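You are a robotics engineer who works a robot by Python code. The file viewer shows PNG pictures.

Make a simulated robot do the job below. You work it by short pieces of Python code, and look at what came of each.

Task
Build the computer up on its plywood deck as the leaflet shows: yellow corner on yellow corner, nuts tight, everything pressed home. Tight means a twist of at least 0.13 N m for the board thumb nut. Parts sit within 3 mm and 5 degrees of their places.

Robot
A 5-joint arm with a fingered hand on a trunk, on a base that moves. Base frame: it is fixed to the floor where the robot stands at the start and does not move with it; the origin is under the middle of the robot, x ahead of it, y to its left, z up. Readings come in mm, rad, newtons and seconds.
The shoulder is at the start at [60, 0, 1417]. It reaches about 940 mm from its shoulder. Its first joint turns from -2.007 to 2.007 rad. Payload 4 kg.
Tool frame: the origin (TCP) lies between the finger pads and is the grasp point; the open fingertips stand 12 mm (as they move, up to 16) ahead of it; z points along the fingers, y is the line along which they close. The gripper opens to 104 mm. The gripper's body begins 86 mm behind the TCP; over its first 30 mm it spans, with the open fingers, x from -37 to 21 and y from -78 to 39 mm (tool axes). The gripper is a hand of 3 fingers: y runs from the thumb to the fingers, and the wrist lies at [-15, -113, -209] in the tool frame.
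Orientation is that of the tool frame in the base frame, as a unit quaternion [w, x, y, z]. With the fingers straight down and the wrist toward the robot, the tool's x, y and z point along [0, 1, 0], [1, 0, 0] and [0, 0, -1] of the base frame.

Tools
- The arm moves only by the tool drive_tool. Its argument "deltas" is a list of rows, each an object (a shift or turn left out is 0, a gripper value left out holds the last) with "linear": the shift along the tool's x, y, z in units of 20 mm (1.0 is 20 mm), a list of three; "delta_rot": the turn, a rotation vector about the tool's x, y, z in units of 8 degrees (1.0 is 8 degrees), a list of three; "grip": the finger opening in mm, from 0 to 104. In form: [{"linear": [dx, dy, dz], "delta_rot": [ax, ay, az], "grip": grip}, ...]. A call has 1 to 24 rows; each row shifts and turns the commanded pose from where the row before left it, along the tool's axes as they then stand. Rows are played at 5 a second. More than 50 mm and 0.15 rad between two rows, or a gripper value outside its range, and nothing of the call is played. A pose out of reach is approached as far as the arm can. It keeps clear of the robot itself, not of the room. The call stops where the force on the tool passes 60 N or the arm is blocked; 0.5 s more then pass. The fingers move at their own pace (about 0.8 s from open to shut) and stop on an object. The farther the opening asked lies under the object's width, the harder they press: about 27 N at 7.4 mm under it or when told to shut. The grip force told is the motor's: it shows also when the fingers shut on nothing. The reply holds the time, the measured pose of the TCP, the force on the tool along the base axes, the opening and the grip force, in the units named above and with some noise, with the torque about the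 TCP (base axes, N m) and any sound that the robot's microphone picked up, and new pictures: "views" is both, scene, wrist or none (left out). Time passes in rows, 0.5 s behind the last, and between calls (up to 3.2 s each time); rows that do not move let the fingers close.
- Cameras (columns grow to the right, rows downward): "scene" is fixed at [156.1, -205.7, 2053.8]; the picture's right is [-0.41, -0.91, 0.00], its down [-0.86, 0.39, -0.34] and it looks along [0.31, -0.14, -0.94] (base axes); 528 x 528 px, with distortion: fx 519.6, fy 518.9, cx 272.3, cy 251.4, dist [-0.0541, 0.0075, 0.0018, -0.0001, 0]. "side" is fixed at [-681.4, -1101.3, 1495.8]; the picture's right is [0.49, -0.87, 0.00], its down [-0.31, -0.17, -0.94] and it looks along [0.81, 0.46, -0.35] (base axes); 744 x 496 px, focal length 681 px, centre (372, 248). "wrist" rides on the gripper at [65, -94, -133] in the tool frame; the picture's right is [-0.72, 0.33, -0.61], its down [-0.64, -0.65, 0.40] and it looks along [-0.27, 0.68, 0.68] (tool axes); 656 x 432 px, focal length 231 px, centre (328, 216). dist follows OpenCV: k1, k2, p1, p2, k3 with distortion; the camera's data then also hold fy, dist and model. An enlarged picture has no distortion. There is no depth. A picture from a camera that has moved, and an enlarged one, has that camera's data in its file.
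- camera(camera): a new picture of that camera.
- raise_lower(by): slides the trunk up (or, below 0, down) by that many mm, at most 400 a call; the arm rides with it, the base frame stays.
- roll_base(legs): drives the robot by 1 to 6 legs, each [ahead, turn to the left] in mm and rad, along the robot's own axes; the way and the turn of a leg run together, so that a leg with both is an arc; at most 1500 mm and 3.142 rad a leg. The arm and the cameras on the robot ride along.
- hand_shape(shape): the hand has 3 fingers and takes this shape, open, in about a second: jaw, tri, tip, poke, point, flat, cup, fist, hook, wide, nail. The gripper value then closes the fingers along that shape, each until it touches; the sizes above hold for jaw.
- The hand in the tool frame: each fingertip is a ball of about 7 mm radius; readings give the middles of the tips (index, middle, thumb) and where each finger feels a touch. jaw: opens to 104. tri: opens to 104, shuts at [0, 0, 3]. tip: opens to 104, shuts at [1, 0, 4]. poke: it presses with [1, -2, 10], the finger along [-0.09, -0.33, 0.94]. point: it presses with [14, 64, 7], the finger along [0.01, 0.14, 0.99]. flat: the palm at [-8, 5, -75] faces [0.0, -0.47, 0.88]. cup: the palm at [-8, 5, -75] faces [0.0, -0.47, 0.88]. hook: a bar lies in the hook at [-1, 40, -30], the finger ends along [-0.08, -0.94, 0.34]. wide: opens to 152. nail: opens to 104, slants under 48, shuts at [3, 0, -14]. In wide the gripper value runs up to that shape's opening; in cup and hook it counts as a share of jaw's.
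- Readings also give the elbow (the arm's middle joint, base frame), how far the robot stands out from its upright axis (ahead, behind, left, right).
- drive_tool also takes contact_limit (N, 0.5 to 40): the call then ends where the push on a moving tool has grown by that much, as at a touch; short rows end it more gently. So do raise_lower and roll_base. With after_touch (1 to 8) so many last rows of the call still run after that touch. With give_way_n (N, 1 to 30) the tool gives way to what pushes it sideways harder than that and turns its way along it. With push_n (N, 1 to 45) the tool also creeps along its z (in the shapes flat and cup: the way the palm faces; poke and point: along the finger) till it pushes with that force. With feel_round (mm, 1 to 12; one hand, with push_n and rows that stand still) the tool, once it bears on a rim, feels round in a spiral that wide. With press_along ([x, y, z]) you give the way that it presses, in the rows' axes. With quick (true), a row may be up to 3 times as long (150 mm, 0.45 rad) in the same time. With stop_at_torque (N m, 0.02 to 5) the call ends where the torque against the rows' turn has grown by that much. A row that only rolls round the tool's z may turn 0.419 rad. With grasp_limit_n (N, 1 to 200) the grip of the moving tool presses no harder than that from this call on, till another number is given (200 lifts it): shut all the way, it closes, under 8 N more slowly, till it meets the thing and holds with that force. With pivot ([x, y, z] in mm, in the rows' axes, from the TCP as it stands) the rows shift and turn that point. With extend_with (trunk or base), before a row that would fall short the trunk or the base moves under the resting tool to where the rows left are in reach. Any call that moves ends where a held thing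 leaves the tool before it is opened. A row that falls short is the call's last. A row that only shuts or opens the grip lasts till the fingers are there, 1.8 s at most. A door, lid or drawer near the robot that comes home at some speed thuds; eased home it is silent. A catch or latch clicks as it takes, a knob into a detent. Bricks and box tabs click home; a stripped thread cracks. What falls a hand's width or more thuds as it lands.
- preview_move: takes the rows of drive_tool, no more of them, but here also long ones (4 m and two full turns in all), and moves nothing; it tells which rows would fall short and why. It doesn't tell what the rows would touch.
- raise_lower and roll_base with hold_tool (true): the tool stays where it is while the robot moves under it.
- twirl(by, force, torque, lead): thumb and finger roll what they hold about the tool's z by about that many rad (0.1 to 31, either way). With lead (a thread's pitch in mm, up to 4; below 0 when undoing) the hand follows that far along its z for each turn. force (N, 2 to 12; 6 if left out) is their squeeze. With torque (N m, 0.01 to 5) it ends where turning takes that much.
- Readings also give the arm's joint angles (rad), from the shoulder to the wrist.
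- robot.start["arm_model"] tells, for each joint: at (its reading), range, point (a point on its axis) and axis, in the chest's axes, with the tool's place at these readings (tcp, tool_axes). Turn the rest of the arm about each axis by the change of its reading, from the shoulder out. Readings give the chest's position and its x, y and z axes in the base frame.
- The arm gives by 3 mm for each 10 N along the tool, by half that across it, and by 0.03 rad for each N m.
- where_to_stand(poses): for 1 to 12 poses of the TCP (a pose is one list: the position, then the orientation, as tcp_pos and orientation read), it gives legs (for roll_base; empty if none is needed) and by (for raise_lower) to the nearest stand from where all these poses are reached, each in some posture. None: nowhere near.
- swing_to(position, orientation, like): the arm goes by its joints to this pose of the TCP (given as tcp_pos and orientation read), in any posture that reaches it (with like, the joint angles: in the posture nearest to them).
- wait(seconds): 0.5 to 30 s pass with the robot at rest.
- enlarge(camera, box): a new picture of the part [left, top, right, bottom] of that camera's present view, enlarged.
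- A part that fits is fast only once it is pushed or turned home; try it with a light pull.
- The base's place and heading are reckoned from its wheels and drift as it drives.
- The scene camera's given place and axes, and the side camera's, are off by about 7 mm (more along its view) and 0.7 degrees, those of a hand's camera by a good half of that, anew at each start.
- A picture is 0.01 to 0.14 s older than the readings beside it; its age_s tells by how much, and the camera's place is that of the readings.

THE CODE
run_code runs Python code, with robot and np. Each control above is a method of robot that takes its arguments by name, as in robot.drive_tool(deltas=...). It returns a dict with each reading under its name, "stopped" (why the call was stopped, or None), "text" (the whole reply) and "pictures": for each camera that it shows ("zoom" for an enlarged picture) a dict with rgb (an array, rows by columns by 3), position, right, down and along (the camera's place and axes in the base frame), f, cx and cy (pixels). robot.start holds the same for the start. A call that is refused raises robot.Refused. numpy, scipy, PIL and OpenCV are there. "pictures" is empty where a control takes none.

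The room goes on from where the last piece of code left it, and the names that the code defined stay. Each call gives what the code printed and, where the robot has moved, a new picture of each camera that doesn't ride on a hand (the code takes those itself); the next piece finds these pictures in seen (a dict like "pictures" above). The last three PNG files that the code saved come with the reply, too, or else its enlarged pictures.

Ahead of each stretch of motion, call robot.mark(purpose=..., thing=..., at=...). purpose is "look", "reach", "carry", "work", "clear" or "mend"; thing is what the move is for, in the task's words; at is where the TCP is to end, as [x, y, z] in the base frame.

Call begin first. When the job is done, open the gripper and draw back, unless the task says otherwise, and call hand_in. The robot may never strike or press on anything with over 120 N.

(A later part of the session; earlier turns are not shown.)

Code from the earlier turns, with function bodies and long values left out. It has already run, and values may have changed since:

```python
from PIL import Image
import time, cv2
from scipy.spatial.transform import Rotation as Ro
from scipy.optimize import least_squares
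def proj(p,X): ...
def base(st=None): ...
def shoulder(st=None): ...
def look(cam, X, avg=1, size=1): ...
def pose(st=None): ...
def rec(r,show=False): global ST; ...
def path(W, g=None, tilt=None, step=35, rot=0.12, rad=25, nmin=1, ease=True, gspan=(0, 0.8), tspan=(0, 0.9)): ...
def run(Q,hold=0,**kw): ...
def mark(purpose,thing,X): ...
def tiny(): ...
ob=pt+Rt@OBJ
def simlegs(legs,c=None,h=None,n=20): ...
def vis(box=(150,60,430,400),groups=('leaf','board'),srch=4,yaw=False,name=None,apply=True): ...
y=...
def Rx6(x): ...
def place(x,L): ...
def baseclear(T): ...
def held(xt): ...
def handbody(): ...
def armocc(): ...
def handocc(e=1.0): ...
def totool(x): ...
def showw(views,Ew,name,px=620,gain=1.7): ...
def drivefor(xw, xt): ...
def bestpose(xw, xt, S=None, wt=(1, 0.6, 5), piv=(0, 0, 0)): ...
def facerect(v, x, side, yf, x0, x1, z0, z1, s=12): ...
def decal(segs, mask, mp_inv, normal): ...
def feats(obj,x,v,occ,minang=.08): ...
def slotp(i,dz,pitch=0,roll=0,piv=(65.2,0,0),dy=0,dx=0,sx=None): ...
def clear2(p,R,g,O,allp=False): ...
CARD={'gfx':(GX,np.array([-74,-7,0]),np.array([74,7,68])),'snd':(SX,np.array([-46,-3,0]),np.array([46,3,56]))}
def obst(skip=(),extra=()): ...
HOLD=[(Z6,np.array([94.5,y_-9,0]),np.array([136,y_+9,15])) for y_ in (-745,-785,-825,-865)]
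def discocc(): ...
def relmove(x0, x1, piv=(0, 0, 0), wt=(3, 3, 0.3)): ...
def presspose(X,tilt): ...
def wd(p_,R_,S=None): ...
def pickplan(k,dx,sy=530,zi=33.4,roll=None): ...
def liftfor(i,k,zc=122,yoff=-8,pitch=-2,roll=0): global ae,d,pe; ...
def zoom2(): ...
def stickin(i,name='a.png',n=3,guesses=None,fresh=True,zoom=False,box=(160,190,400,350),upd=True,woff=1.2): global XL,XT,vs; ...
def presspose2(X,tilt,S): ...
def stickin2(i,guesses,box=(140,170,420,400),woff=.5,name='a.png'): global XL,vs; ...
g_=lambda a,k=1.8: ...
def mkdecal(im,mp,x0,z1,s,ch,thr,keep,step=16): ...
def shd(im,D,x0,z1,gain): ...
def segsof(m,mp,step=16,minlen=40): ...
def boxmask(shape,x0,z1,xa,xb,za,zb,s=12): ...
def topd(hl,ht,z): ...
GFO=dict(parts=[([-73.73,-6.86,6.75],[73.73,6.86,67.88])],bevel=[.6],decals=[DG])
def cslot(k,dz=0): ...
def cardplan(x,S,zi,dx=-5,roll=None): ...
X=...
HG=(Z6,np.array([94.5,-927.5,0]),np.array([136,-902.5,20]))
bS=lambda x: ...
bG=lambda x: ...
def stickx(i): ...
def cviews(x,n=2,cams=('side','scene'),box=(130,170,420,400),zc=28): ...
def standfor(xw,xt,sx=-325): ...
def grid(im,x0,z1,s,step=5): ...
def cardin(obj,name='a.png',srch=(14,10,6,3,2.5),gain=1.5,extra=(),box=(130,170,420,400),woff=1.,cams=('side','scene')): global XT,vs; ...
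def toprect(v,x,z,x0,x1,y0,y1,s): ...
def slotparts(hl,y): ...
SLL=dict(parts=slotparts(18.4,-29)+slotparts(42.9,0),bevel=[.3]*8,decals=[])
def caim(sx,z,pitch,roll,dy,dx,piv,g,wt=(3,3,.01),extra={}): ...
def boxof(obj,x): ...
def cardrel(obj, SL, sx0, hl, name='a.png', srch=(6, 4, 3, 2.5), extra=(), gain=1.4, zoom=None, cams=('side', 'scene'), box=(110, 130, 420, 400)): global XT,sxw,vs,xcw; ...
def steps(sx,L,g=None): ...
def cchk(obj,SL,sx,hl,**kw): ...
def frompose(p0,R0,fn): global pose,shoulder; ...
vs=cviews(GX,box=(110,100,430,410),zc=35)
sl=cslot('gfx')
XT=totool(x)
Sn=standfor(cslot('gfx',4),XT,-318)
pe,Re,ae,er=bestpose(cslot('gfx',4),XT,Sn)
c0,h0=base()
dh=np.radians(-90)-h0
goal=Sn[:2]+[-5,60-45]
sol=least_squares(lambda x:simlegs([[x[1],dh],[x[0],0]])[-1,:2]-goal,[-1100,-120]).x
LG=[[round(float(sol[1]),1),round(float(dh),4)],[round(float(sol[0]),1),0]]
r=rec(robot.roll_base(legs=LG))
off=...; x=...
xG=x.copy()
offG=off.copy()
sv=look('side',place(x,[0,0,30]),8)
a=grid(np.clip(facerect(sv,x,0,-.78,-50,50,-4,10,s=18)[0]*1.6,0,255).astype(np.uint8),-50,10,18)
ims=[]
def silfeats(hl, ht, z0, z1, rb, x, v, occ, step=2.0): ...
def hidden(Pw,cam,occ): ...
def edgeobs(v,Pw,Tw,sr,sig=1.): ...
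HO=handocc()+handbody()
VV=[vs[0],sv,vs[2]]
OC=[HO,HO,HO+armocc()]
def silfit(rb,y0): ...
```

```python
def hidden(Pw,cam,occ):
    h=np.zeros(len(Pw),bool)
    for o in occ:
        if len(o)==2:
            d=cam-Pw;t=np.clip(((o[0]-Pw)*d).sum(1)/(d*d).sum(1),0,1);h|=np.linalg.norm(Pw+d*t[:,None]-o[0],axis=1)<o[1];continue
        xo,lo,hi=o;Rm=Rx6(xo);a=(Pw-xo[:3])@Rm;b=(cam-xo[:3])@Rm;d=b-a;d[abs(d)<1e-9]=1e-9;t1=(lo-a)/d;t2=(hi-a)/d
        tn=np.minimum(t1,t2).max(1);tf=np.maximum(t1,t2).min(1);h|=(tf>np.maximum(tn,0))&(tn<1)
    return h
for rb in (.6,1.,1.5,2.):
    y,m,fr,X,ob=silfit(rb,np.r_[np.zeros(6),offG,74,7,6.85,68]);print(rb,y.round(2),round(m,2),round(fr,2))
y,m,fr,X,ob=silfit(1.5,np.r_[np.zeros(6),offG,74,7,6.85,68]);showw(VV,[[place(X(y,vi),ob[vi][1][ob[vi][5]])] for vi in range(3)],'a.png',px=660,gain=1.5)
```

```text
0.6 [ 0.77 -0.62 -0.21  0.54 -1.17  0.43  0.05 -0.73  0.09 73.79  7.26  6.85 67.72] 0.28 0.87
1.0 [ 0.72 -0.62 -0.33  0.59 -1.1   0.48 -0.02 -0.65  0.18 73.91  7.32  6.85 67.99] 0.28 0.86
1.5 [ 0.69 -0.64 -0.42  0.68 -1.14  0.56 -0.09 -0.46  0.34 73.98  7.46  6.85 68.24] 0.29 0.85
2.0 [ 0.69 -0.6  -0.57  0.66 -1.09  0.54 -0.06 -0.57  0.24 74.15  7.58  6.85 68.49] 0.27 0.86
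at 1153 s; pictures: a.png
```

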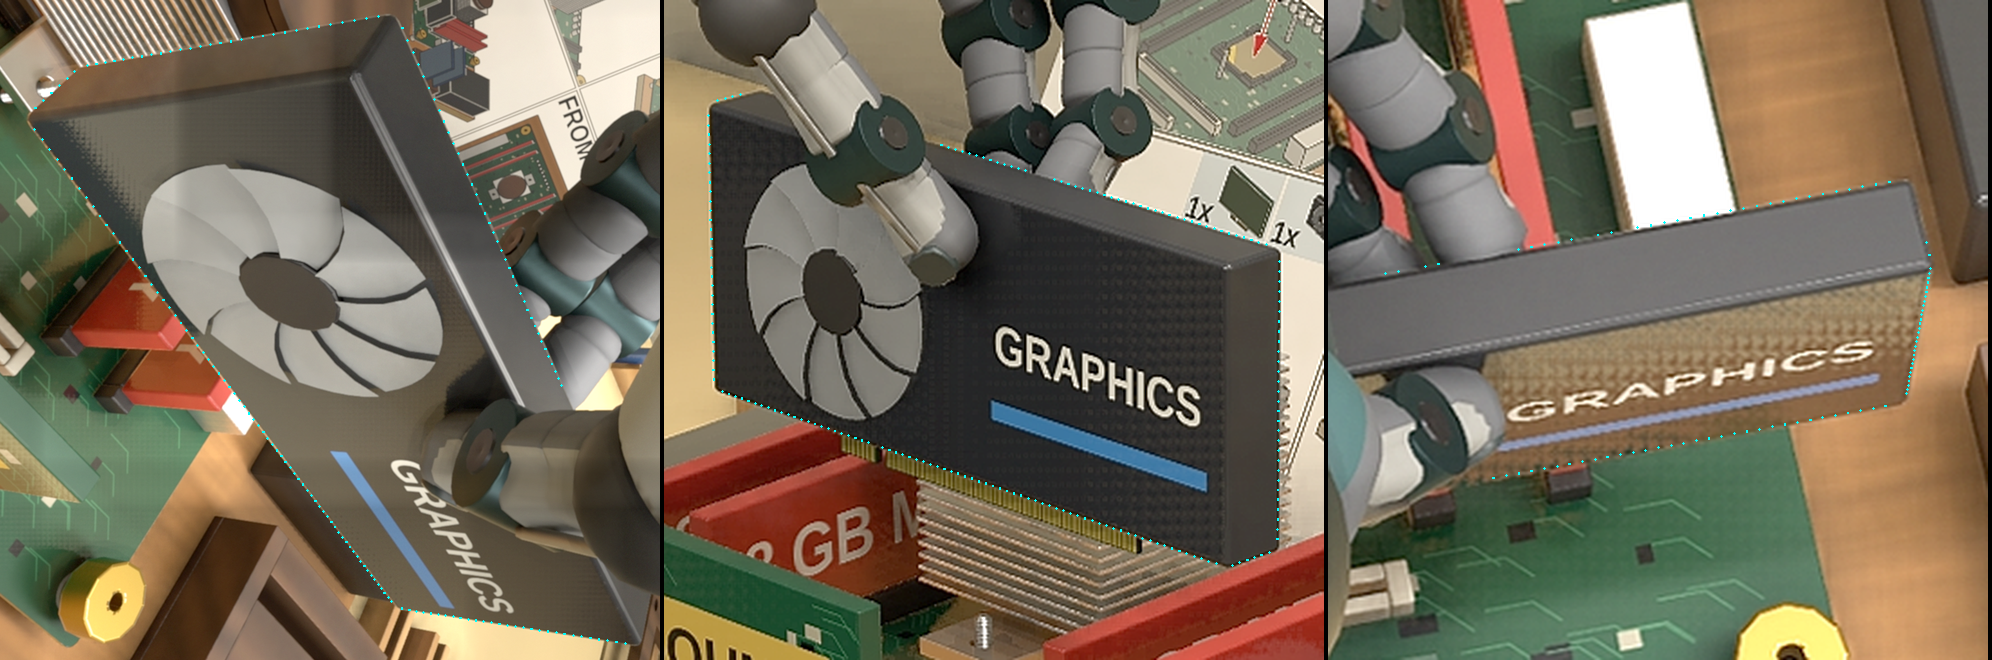

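```python
xG2=X(y,1);xG2w=X(y,0)
imG2,mpG2=facerect(sv,xG2,0,-7.48,0,75,15,50,s=12);imw,_=facerect(vs[0],xG2w,0,-7.48,0,75,15,50,s=12);imc,_=facerect(vs[2],xG2,0,-7.48,0,75,15,50,s=12)
g2=cv2.GaussianBlur(imG2[...,2].astype(np.float32),(0,0),1.2);print(np.percentile(g2[90:220,130:830],[10,50,95]),g2[330,400])
thr=(np.percentile(g2[90:220,130:830],10)+np.percentile(g2[90:220,130:830],95))/2;thb=(np.median(g2[325:340,200:700])+np.median(g2[270:290,200:700]))/2
m2=((g2>thr)&boxmask(g2.shape,0,50,7,71,30,43))|((g2>thb)&boxmask(g2.shape,0,50,7,72,19,27))
DG2=decal(segsof(m2,mpG2,14),m2,lambda P:np.c_[(P[:,0]-0)*12,(50-P[:,2])*12],(0,-1,0))
def sh2(im):
    a=np.clip(im*1.5,0,255).astype(np.uint8).copy()
    for p_ in DG2['P']: cv2.circle(a,(int(p_[0]*12),int((50-p_[2])*12)),2,(255,0,255),-1)
    return a
a=grid(np.clip(facerect(sv,xG2,0,-.78,-50,50,-4,10,s=18)[0]*1.6,0,255).astype(np.uint8),-50,10,18)
Image.fromarray(np.vstack([a,np.hstack([sh2(imG2),sh2(imw)]),np.hstack([sh2(imc),0*imc])])).save('a.png')
```

```text
[  4.56  16.61 130.64] 94.61026
at 1153 s; pictures: a.png
```

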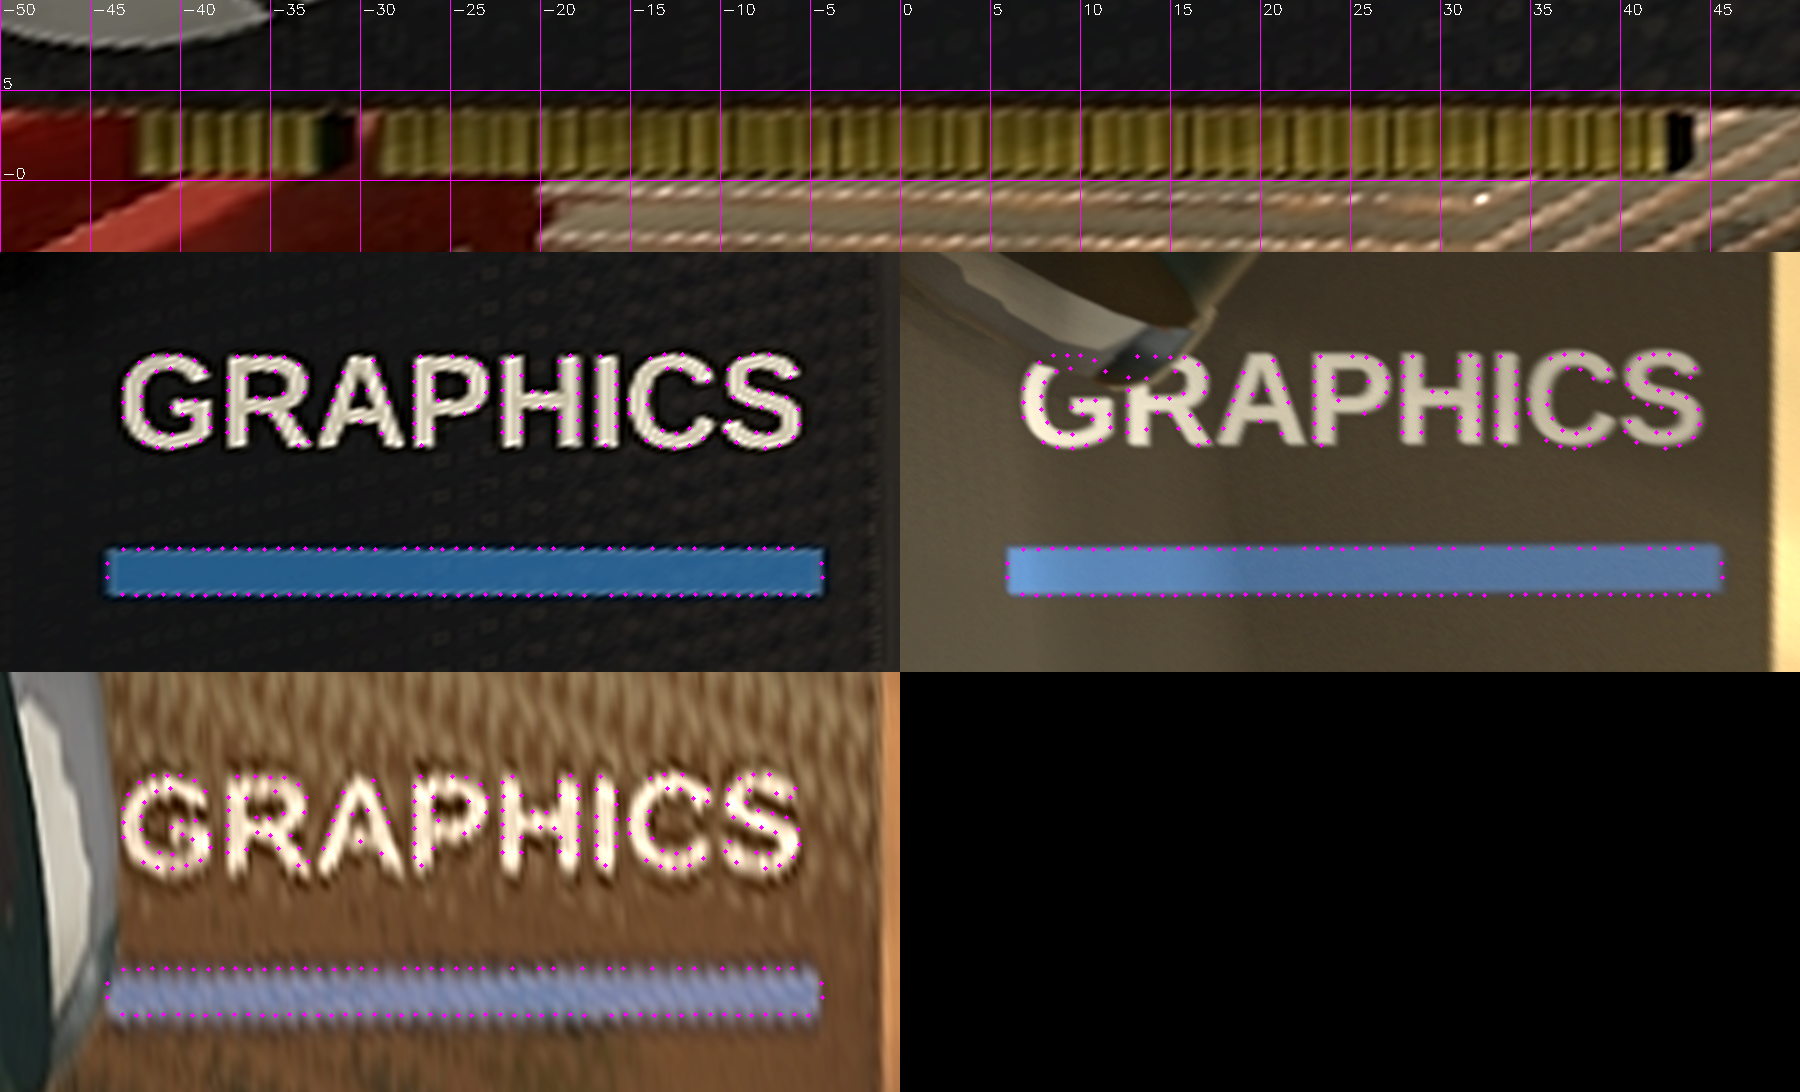

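```python
_feats0=globals().get('_feats0',feats)
def feats(obj,x,v,occ,minang=.08):
    if 'sil' not in obj: return _feats0(obj,x,v,occ,minang)
    hl,ht,z0,z1,rb=obj['sil'];P,T,N=silfeats(hl,ht,z0,z1,rb,x,v,None);uv=proj(v,place(x,P));h_,w_=v['rgb'].shape[:2]
    ok=~hidden(place(x,P),v['position'],occ)&(uv>6).all(1)&(uv[:,0]<w_-6)&(uv[:,1]<h_-6);out=[(P[ok],T[ok],0*N[ok])]
    if len(obj['parts'])>1:
        out.append(_feats0(dict(parts=obj['parts'][1:],bevel=obj['bevel'][1:],decals=[]),x,v,list(occ)+[(x,np.array([-hl,-ht,z0+.05]),np.array([hl,ht,z1]))],minang))
    for D in obj['decals']:
        c=(v['position']-x[:3])@Rx6(x);d=c-D['P'];d/=np.linalg.norm(d,axis=1)[:,None];uv=proj(v,place(x,D['P']))
        ok=(d@D['n']>.15)&~hidden(place(x,D['P']),v['position'],occ)&(uv>6).all(1)&(uv[:,0]<w_-6)&(uv[:,1]<h_-6);out.append((D['P'][ok],D['T'][ok],D['N'][ok]))
    out=[o for o in out if len(o[0])]
    return tuple(np.vstack([o[i] for o in out]) for i in range(3)) if out else (np.zeros((0,3)),)*3
GFO=dict(sil=(73.98,7.46,6.85,68.24,1.5),parts=[([-74,-7.46,6.85],[74,7.46,68.24]),([-42.45,-.78,.2],[-32.15,.78,6.85]),([-29.05,-.78,.2],[42.5,.78,6.85])],bevel=[1.5,0,0],decals=[DG2])
XT=totool(xG2w);x,off,Ew=cardin(GFO,srch=(10,6,3,2.5),box=(110,100,430,410))
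PG=(-42.45,0,0);sl=cslot('gfx')
for pt_ in (-1.5,-1.):
    xw=slotp(0,4,pt_,0,piv=PG,dy=0,dx=.3,sx=sl);d,Sn=drivefor(xw,XT);pe,Re,ae,er=bestpose(xw,XT,Sn,piv=PG);print(d,Sn,pe,np.degrees(ae),er,baseclear(simlegs([[d,0]])),clear2(pe-[0,0,12],Re,9.5,obst(('gfx','board')),True))
```

```text
Traceback (most recent call last):
  File "code469", line 14, in <module>
    XT=totool(xG2w);x,off,Ew=cardin(GFO,srch=(10,6,3,2.5),box=(110,100,430,410))
                             ~~~~~~^^^^^^^^^^^^^^^^^^^^^^^^^^^^^^^^^^^^^^^^^^^^^
  File "code448", line 5, in cardin
    x,off,inf,Ew=fitobj(vs,obj,xg,[HO]+[HO+armocc()]*len(cams),srch=srch,woff=woff);print(x[:3],x[3:]*.573,'off',off,inf)
                 ~~~~~~^^^^^^^^^^^^^^^^^^^^^^^^^^^^^^^^^^^^^^^^^^^^^^^^^^^^^^^^^^^^
  File "code289", line 36, in fitobj
    if k in (0,2): Fs=[feats(obj,un(y,vi),v,occs[vi]) for vi,v in enumerate(views)]
                       ~~~~~^^^^^^^^^^^^^^^^^^^^^^^^^
  File "code469", line 7, in feats
    out.append(_feats0(dict(parts=obj['parts'][1:],bevel=obj['bevel'][1:],decals=[]),x,v,list(occ)+[(x,np.array([-hl,-ht,z0+.05]),np.array([hl,ht,z1]))],minang))
               ~~~~~~~^^^^^^^^^^^^^^^^^^^^^^^^^^^^^^^^^^^^^^^^^^^^^^^^^^^^^^^^^^^^^^^^^^^^^^^^^^^^^^^^^^^^^^^^^^^^^^^^^^^^^^^^^^^^^^^^^^^^^^^^^^^^^^^^^^^^^^^^^^
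TypeError: hidden() got an unexpected keyword argument 'eps'
at 1153 s; pictures: 10528_zoom.png, 10529_zoom.png, 10530_zoom.png
```

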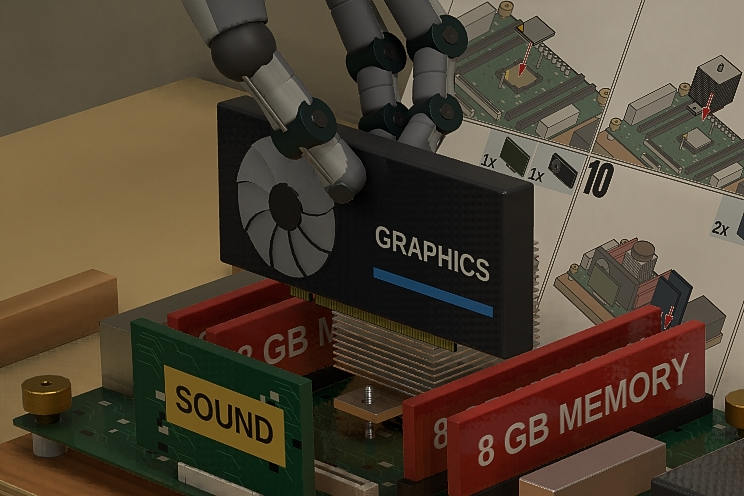

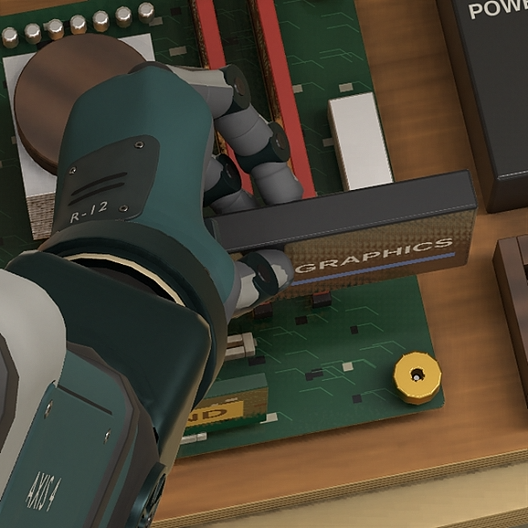

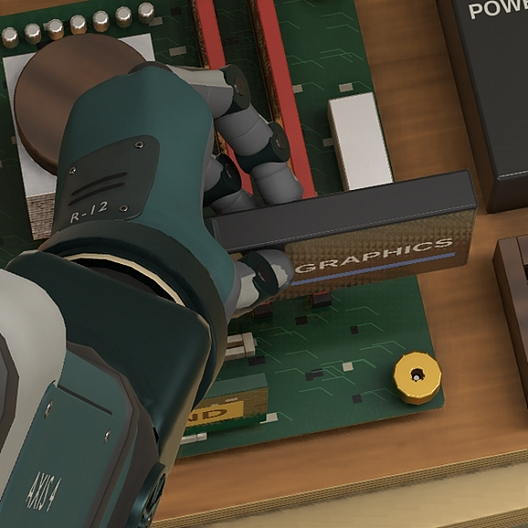

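```python
import linecache,re
hid2=hidden
src={k:''.join(v[2]) for k,v in linecache.cache.items() if k.startswith('code') and len(v)==4}
for nm in ('hidden','edgeobs','silfeats','silfit','grid','steps','cardrel','caim','cchk','boxof','toprect','cviews','cardin','standfor','frompose','slotparts','boxmask','segsof','topd','cslot','cardplan','stickx','shd','mkdecal'):
    ks=[k for k,s_ in src.items() if re.search(r'^def %s\('%nm,s_,re.M)]
    if len(ks)>1: print(nm,ks)
for k,s_ in src.items():
    m=re.search(r'^def hidden\(.*?(?=^\S)',s_+'\nx',re.M|re.S)
    if m and 'eps' in m.group(0): print(k,m.group(0))
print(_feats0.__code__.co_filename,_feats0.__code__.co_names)
tiny()
```

```text
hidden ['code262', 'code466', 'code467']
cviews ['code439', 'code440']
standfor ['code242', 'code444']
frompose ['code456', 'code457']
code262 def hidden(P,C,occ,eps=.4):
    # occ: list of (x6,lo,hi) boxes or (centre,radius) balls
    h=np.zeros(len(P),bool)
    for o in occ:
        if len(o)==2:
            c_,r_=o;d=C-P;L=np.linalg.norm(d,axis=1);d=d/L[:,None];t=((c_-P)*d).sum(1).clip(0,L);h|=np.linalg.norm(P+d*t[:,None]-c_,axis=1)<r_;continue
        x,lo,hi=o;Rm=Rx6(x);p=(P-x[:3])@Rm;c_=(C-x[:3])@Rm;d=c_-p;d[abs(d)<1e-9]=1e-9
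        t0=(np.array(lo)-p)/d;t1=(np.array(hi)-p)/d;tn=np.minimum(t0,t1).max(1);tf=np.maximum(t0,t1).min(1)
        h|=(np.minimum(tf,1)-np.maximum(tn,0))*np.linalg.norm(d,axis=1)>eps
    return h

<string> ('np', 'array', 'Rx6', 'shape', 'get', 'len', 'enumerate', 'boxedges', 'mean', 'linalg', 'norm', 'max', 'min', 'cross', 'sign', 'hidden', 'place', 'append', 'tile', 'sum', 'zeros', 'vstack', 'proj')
at 1153 s; pictures: t.png
```

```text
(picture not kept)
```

```python
exec(re.search(r'^def hidden\(.*?(?=^\S)',src['code262']+'\nx',re.M|re.S).group(0),globals())
XT=totool(xG2w);x,off,Ew=cardin(GFO,srch=(10,6,3,2.5),box=(110,100,430,410))
PG=(-42.45,0,0);sl=cslot('gfx')
for pt_ in (-1.5,-1.):
    xw=slotp(0,4,pt_,0,piv=PG,dy=0,dx=.3,sx=sl);d,Sn=drivefor(xw,XT);pe,Re,ae,er=bestpose(xw,XT,Sn,piv=PG);print(d,Sn,pe,np.degrees(ae),er,baseclear(simlegs([[d,0]])),clear2(pe-[0,0,12],Re,9.5,obst(('gfx','board')),True))
```

```text
[  77.01 -509.9   107.38] [ -1.7    1.16 -91.94] off [-0.08 -0.46  0.6 ] ([(398, 361, 0.34), (508, 500, 0.11), (327, 317, 0.29)], array([0.07, 0.07, 0.06, 0.09, 0.16, 0.08]))
slip [-0.09 -0.02  0.22] [-0.13  0.04  0.01]
[28.02 -2.03 54.21] [177.86 -29.21 179.75]
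-46.51858131935135 [-312.84 -170.41  442.18] [  78.3  -457.18  108.66] [-30.7   -2.26] [0. 0. 0.] {'legL': 47, 'legR': 579, 'bin': 500, 'wall': 433} [('snd', (4.4, 41)), ('disc', (8.1, 11)), ('hs', (16.3, 10))]
-41.74325681852912 [-312.88 -175.19  442.18] [  78.28 -457.72  108.32] [-30.2   -2.26] [0. 0. 0.] {'legL': 48, 'legR': 579, 'bin': 505, 'wall': 433} [('snd', (4.3, 41)), ('disc', (7.8, 11)), ('hs', (16.1, 10))]
at 1153 s; pictures: a.png
```

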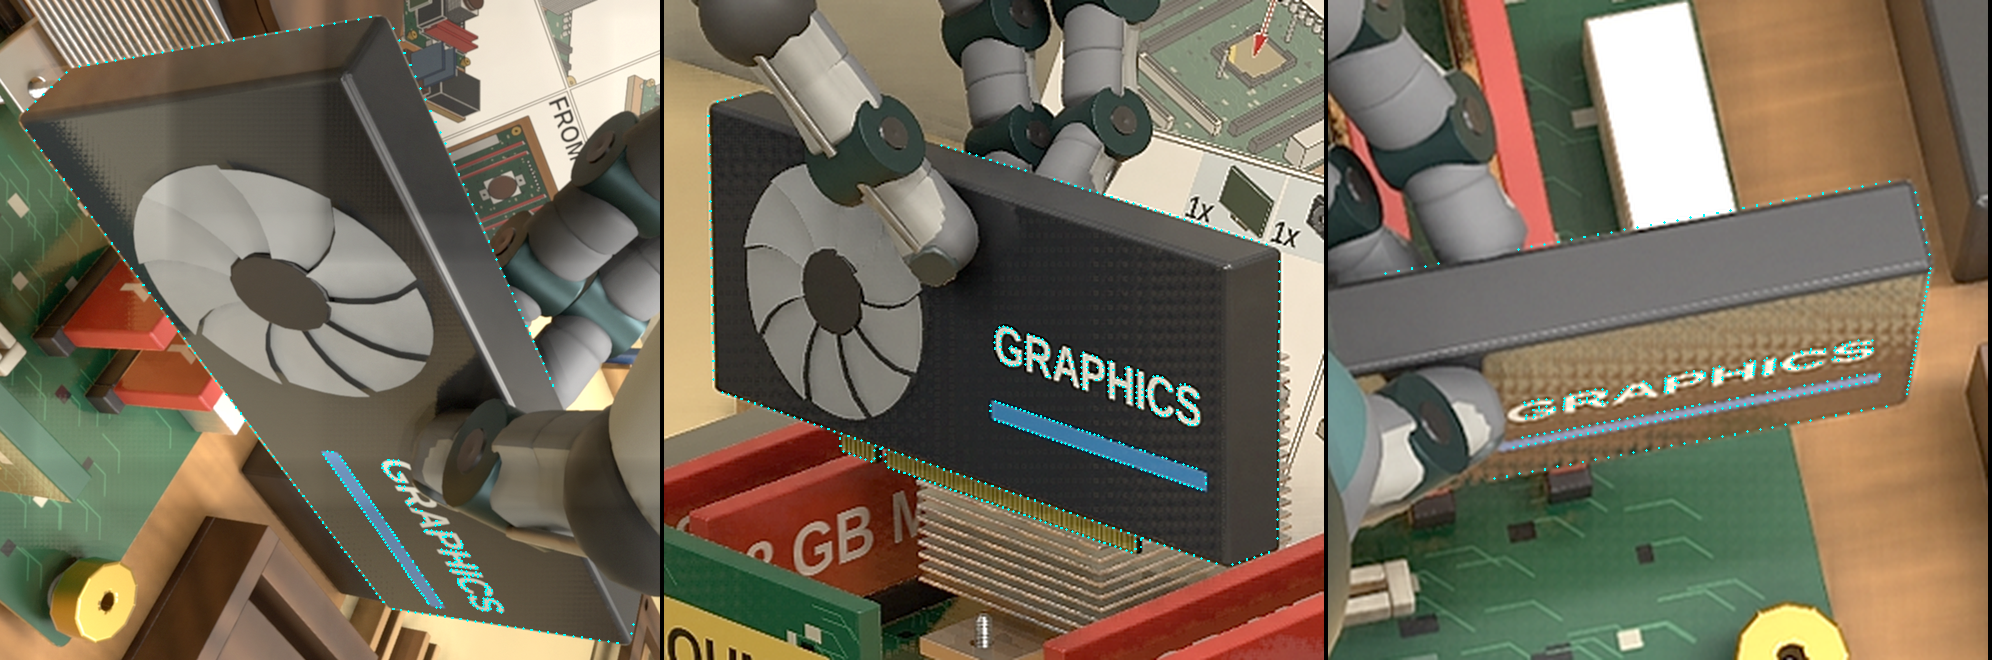

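```python
mark('carry','graphics card',pe)
r=rec(robot.roll_base(legs=[[-45,0]]));print(r['stopped'])
q=vis((100,0,480,330),srch=12,yaw=True);q=vis((100,0,480,330),srch=4,yaw=True)
x,off,Ew=cardin(GFO,name=None,srch=(16,10,6,3,2.5),box=(110,100,430,410))
pe,Re,ae=caim(sl,3.2,-1.4,0,-.5,.5,PG,9.5);print(drivefor(slotp(0,3,-1.4,0,piv=PG,dy=0,dx=.3,sx=sl),XT))
er=np.degrees(Ro.from_matrix(Rx6(sl).T@Re@XT[1]).as_rotvec());print(er);assert abs(er[2])<1.2
r=run(path([pe+[0,0,42],pe],tilt=ae,step=16,rad=12,tspan=(0,.4)),hold=1,contact_limit=3,grasp_limit_n=15);print(r['stopped'])
SB=[CARD['snd']]+[obst()[k] for k in ('s1','s2','s3','s4')]
def gchk(name='a.png'):
    vis((100,0,480,330),srch=16,yaw=False);return cardrel(GFO,SLL,sl,42.45,srch=(12,8,4,2.5),extra=SB,box=(100,90,430,410),name=name,gain=1.7)
x,s_=gchk()
```

```text
T [  74.91 -462.78  168.97] ypp [ -2.19 -29.58  -0.46] F [-0.1  -0.01 -2.  ] gap 9.5 gf 14.6 touch: [[6.3, 7.7, 3.8], [-10.0, 7.8, 4.6], [0.0, -7.2, 2.9]] stops so far: 1
None
n 177 inl 176 med px 0.45 sd [0.09 0.15 0.23] [0.02 0.03 0.02]
moved [ 4.02 -1.49 -0.  ] [0.19 0.23 0.03] S [-309.04 -175.92  442.18]
n 178 inl 177 med px 0.45 sd [0.09 0.15 0.23] [0.02 0.03 0.02]
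moved [ 0.   -0.01 -0.01] [0.2  0.23 0.  ] S [-309.05 -175.94  442.17]
[  77.4  -466.71  107.25] [ -1.61   0.98 -91.99] off [-0.04  0.18  0.78] ([(390, 343, 0.35), (506, 499, 0.14), (344, 319, 0.29)], array([0.07, 0.07, 0.06, 0.09, 0.17, 0.09]))
slip [0.06 0.08 0.06] [ 0.08 -0.18 -0.04]
[28.06 -1.98 54.12] [178.01 -29.15 179.79]
tool [  78.01 -457.63  107.74] [-30.54  -2.09] left [0.   0.   0.15] [('snd', (6.0, 14)), ('disc', (11.3, 38)), ('hs', (19.7, 10))]
(np.float64(-1.9208734382409829), array([-309.03, -174.02,  442.17]))
[-0.   -1.4   0.15]
T [  77.84 -456.22  106.95] ypp [ -1.66 -30.33  -2.01] F [ 0.   0.  -1.4] gap 9.5 gf 14.8 touch: [[5.2, 7.1, 3.7], [-9.8, 6.5, 3.2], [0.0, -7.6, 3.1]] stops so far: 1
None
n 121 inl 119 med px 0.46 sd [0.08 0.15 0.3 ] [0.02 0.05 0.02]
moved [ 0.23 -0.8   1.32] [ 0.14  0.18 -0.04] S [-310.19 -174.62  442.79]
card [(335, 288, 0.3), (362, 349, 0.13), (336, 279, 0.33)] off [-0.41 -0.02  0.91] slot [ 0.19  0.2  -0.04  0.05 -0.   -0.07] [(154, 128, 0.56), (185, 121, 0.5), (134, 80, 0.5)] off [-0.39 -0.22  0.36]
fixed centre [-0.19  1.35  4.38] front [-42.63   1.29   3.61] rear [42.25  1.4   5.15] rot [ 2.41 -1.03  0.09]
wrist centre [-0.38  1.32  4.93] front [-42.83   1.27   4.17] rear [42.06  1.37  5.7 ] rot [ 2.41 -1.03  0.09]
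slip [ 1.56 -0.03  0.51] [ 2.08 -1.87  0.  ]
at 1157 s; pictures: scene, side, a.png
```

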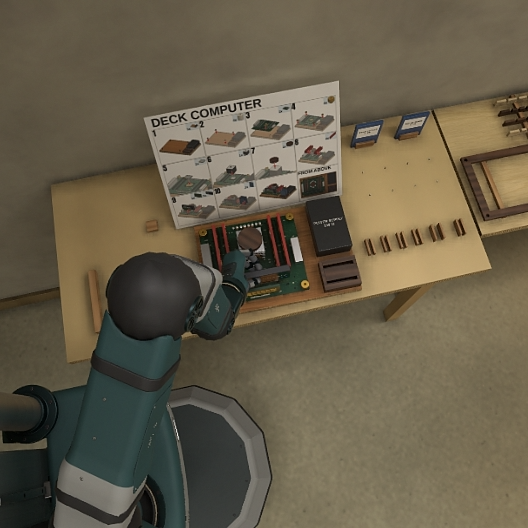

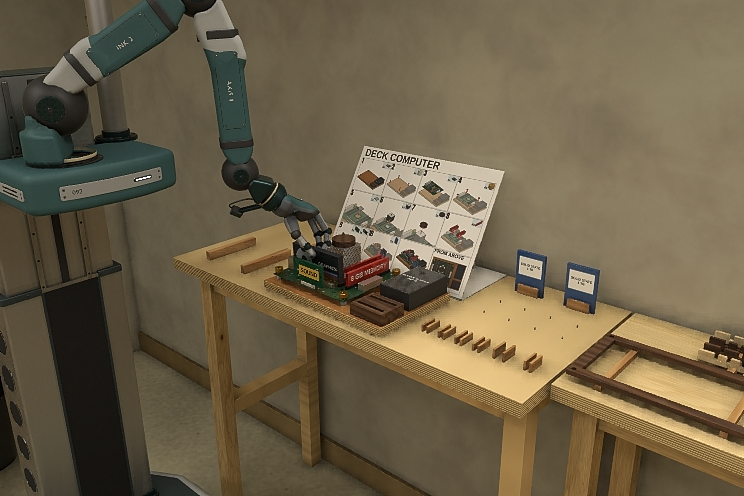

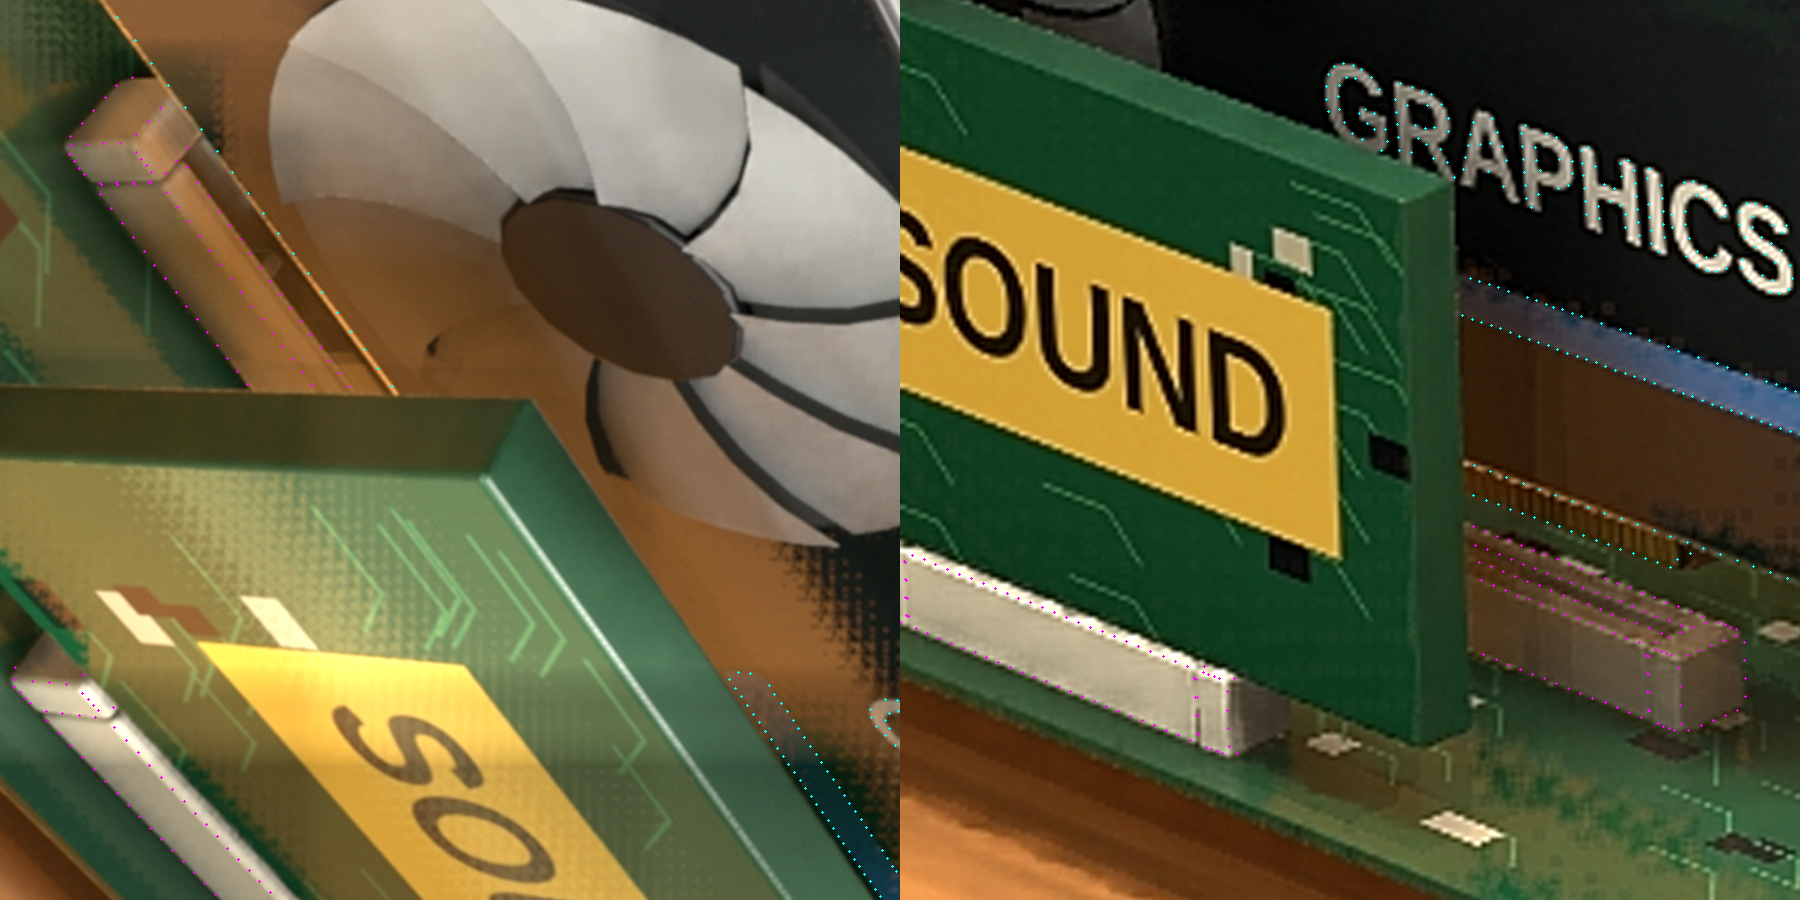

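```python
mark('work','graphics card',pose()[0]-[0,0,10.7])
r=run(steps(sl,[[.3,-.45,-2.6],[.1,-.45,-1.2],[0,-.45,-.7],[0,-.45,-.7]]),hold=2,grasp_limit_n=15);print(r['stopped'])
x,s_=gchk()
```

```text
T [  75.78 -457.19  103.09] ypp [ -1.83 -30.33  -2.01] F [ 0.4  -0.08  1.2 ] gap 9.6 gf 15.1 mean force: [0.92, -0.66, 1.65] touch: [[6.4, 6.7, 3.6], [-9.8, 6.5, 2.7], [0.2, -7.3, 2.5]] stops so far: 1
None
n 118 inl 114 med px 0.45 sd [0.09 0.15 0.27] [0.02 0.04 0.02]
moved [0.1  0.27 0.56] [0.09 0.12 0.01] S [-310.17 -174.34  443.35]
card [(243, 191, 0.33), (318, 299, 0.13), (320, 286, 0.31)] off [-0.23 -0.34  0.59] slot [ 0.08  0.17  0.04  0.03 -0.02 -0.08] [(121, 114, 0.46), (152, 99, 0.69), (76, 42, 0.66)] off [-0.44  0.14  0.45]
fixed centre [-1.02 -0.19 -0.15] front [-43.47  -0.2   -0.35] rear [41.43 -0.17  0.04] rot [ 2.81 -0.26  0.03]
wrist centre [-0.55  0.03 -0.01] front [-43.     0.02  -0.2 ] rear [41.9   0.05  0.19] rot [ 2.81 -0.26  0.03]
slip [ 0.76  0.44 -0.17] [0.92 0.27 0.1 ]
at 1159 s; pictures: scene, side, a.png
```

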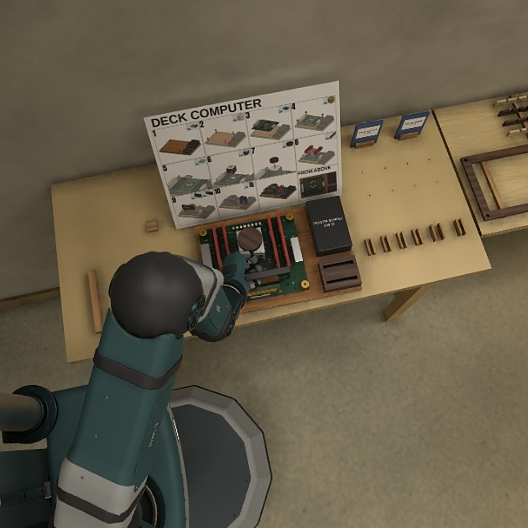

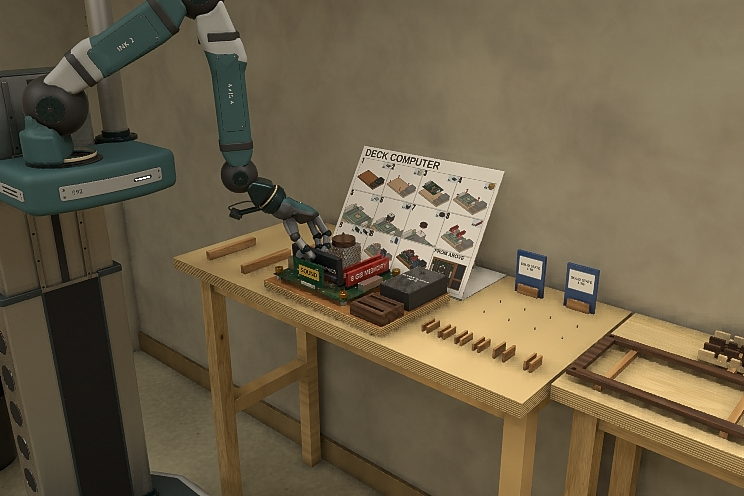

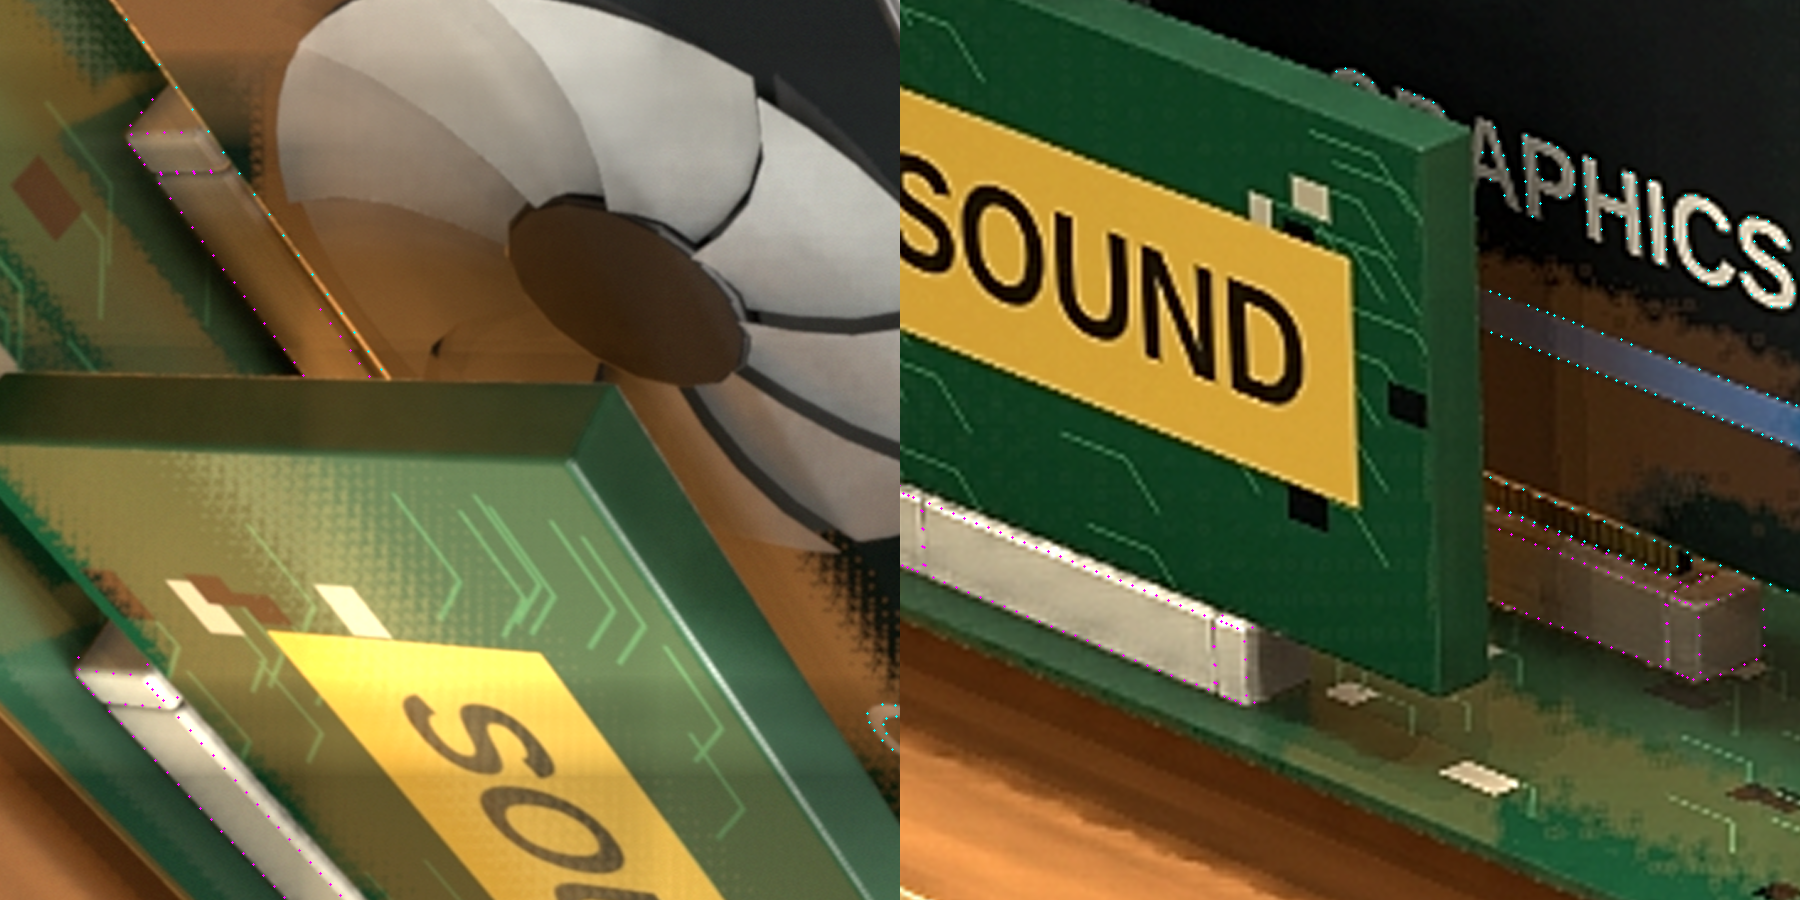

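```python
r=run(steps(sl,[[.5,.1,.7],[.6,.1,0],[.1,0,-1.1],[0,0,-1.1]]),hold=2,grasp_limit_n=15);print(r['stopped'])
x,s_=gchk()
```

```text
T [  76.94 -458.83  103.88] ypp [ -1.94 -30.4   -2.11] F [1.29 0.27 2.2 ] gap 9.6 gf 14.4 mean force: [0.45, -0.28, 2.75] touch: [[6.0, 7.3, 4.2], [-9.7, 6.9, 2.8], [-1.3, -8.3, 2.7]] stops so far: 1
None
n 116 inl 112 med px 0.46 sd [0.09 0.15 0.27] [0.02 0.04 0.02]
moved [-0.46  0.28 -0.82] [ 0.16  0.2  -0.01] S [-310.77 -173.91  442.53]
card [(238, 188, 0.32), (289, 270, 0.13), (312, 283, 0.3)] off [-0.45  0.08  0.97] slot [ 0.09  0.22  0.02  0.01 -0.   -0.03] [(133, 116, 0.52), (141, 88, 0.52), (76, 43, 0.64)] off [-0.39  0.07  0.51]
fixed centre [-1.02 -0.2  -0.64] front [-43.46  -0.24   0.33] rear [41.42 -0.17 -1.61] rot [2.21 1.31 0.02]
wrist centre [-1.03 -0.26 -0.18] front [-43.47  -0.3    0.79] rear [41.4  -0.22 -1.15] rot [2.21 1.31 0.02]
slip [-0.92  2.18  0.45] [0.76 1.83 0.14]
at 1160 s; pictures: scene, side, a.png
```

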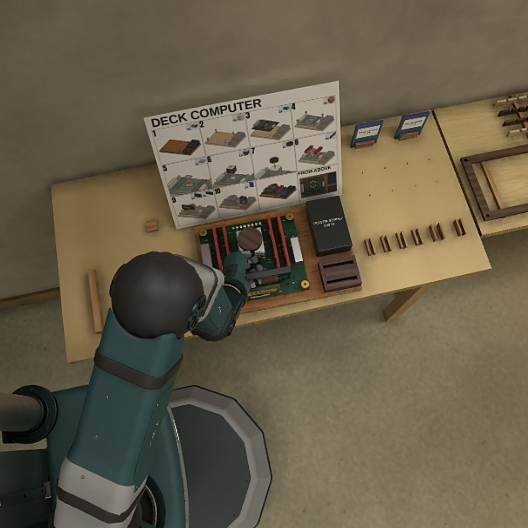

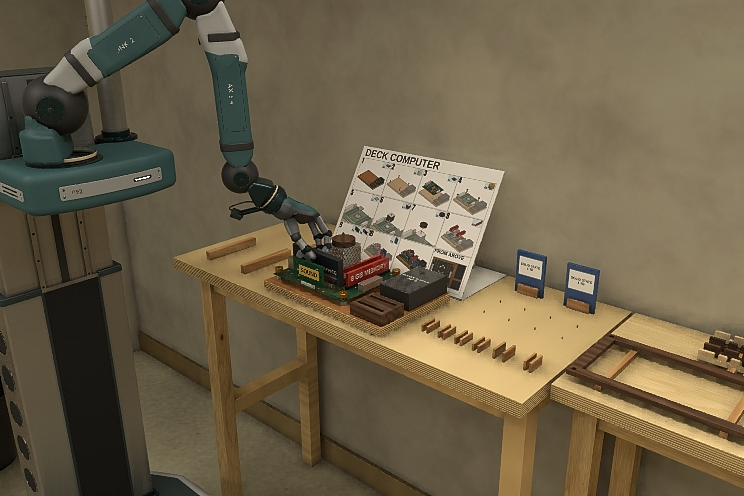

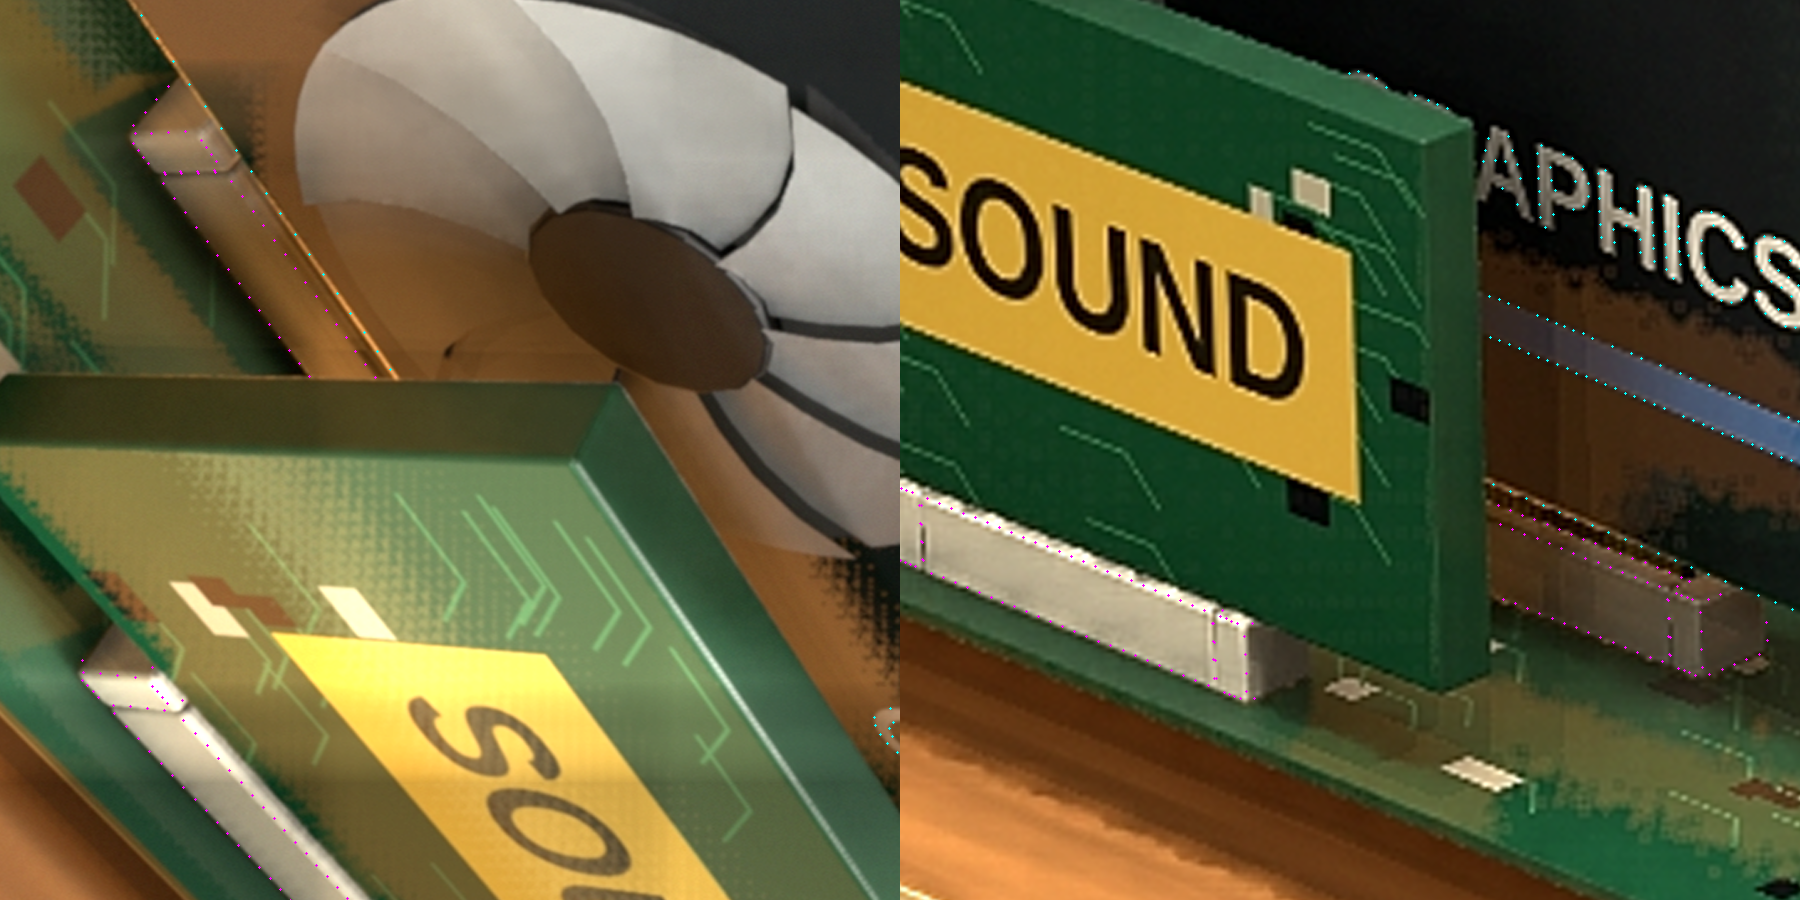

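```python
r=run(steps(sl,[[0,.1,1.8],[0,.1,1.7]]),hold=2,grasp_limit_n=15);print(r['stopped'])
x,s_=gchk()
```

```text
T [  76.27 -458.34  104.31] ypp [ -1.94 -30.33  -2.01] F [-0.11  0.09 -2.3 ] gap 9.6 gf 14.2 mean force: [0.29, 0.3, -1.86] touch: [[6.5, 7.5, 3.7], [-9.1, 6.3, 3.9], [-0.4, -7.7, 2.9]] stops so far: 1
None
n 117 inl 113 med px 0.47 sd [0.09 0.15 0.28] [0.02 0.05 0.02]
moved [ 0.39 -0.09  0.43] [0.14 0.18 0.01] S [-310.07 -174.19  442.96]
card [(250, 197, 0.41), (320, 298, 0.14), (336, 283, 0.31)] off [-0.43  0.11  0.95] slot [ 0.08  0.11  0.03  0.02 -0.02 -0.02] [(136, 119, 0.51), (161, 93, 1.06), (75, 39, 0.79)] off [-0.41  0.15  0.51]
fixed centre [-0.8  -0.17  0.66] front [-43.25  -0.23   1.28] rear [41.64 -0.11  0.04] rot [2.15 0.84 0.06]
wrist centre [-0.76 -0.19  1.1 ] front [-43.2   -0.25   1.72] rear [41.69 -0.13  0.48] rot [2.15 0.84 0.06]
slip [-0.04 -0.5  -0.37] [-0.4  -0.45  0.04]
at 1161 s; pictures: scene, side, a.png
```

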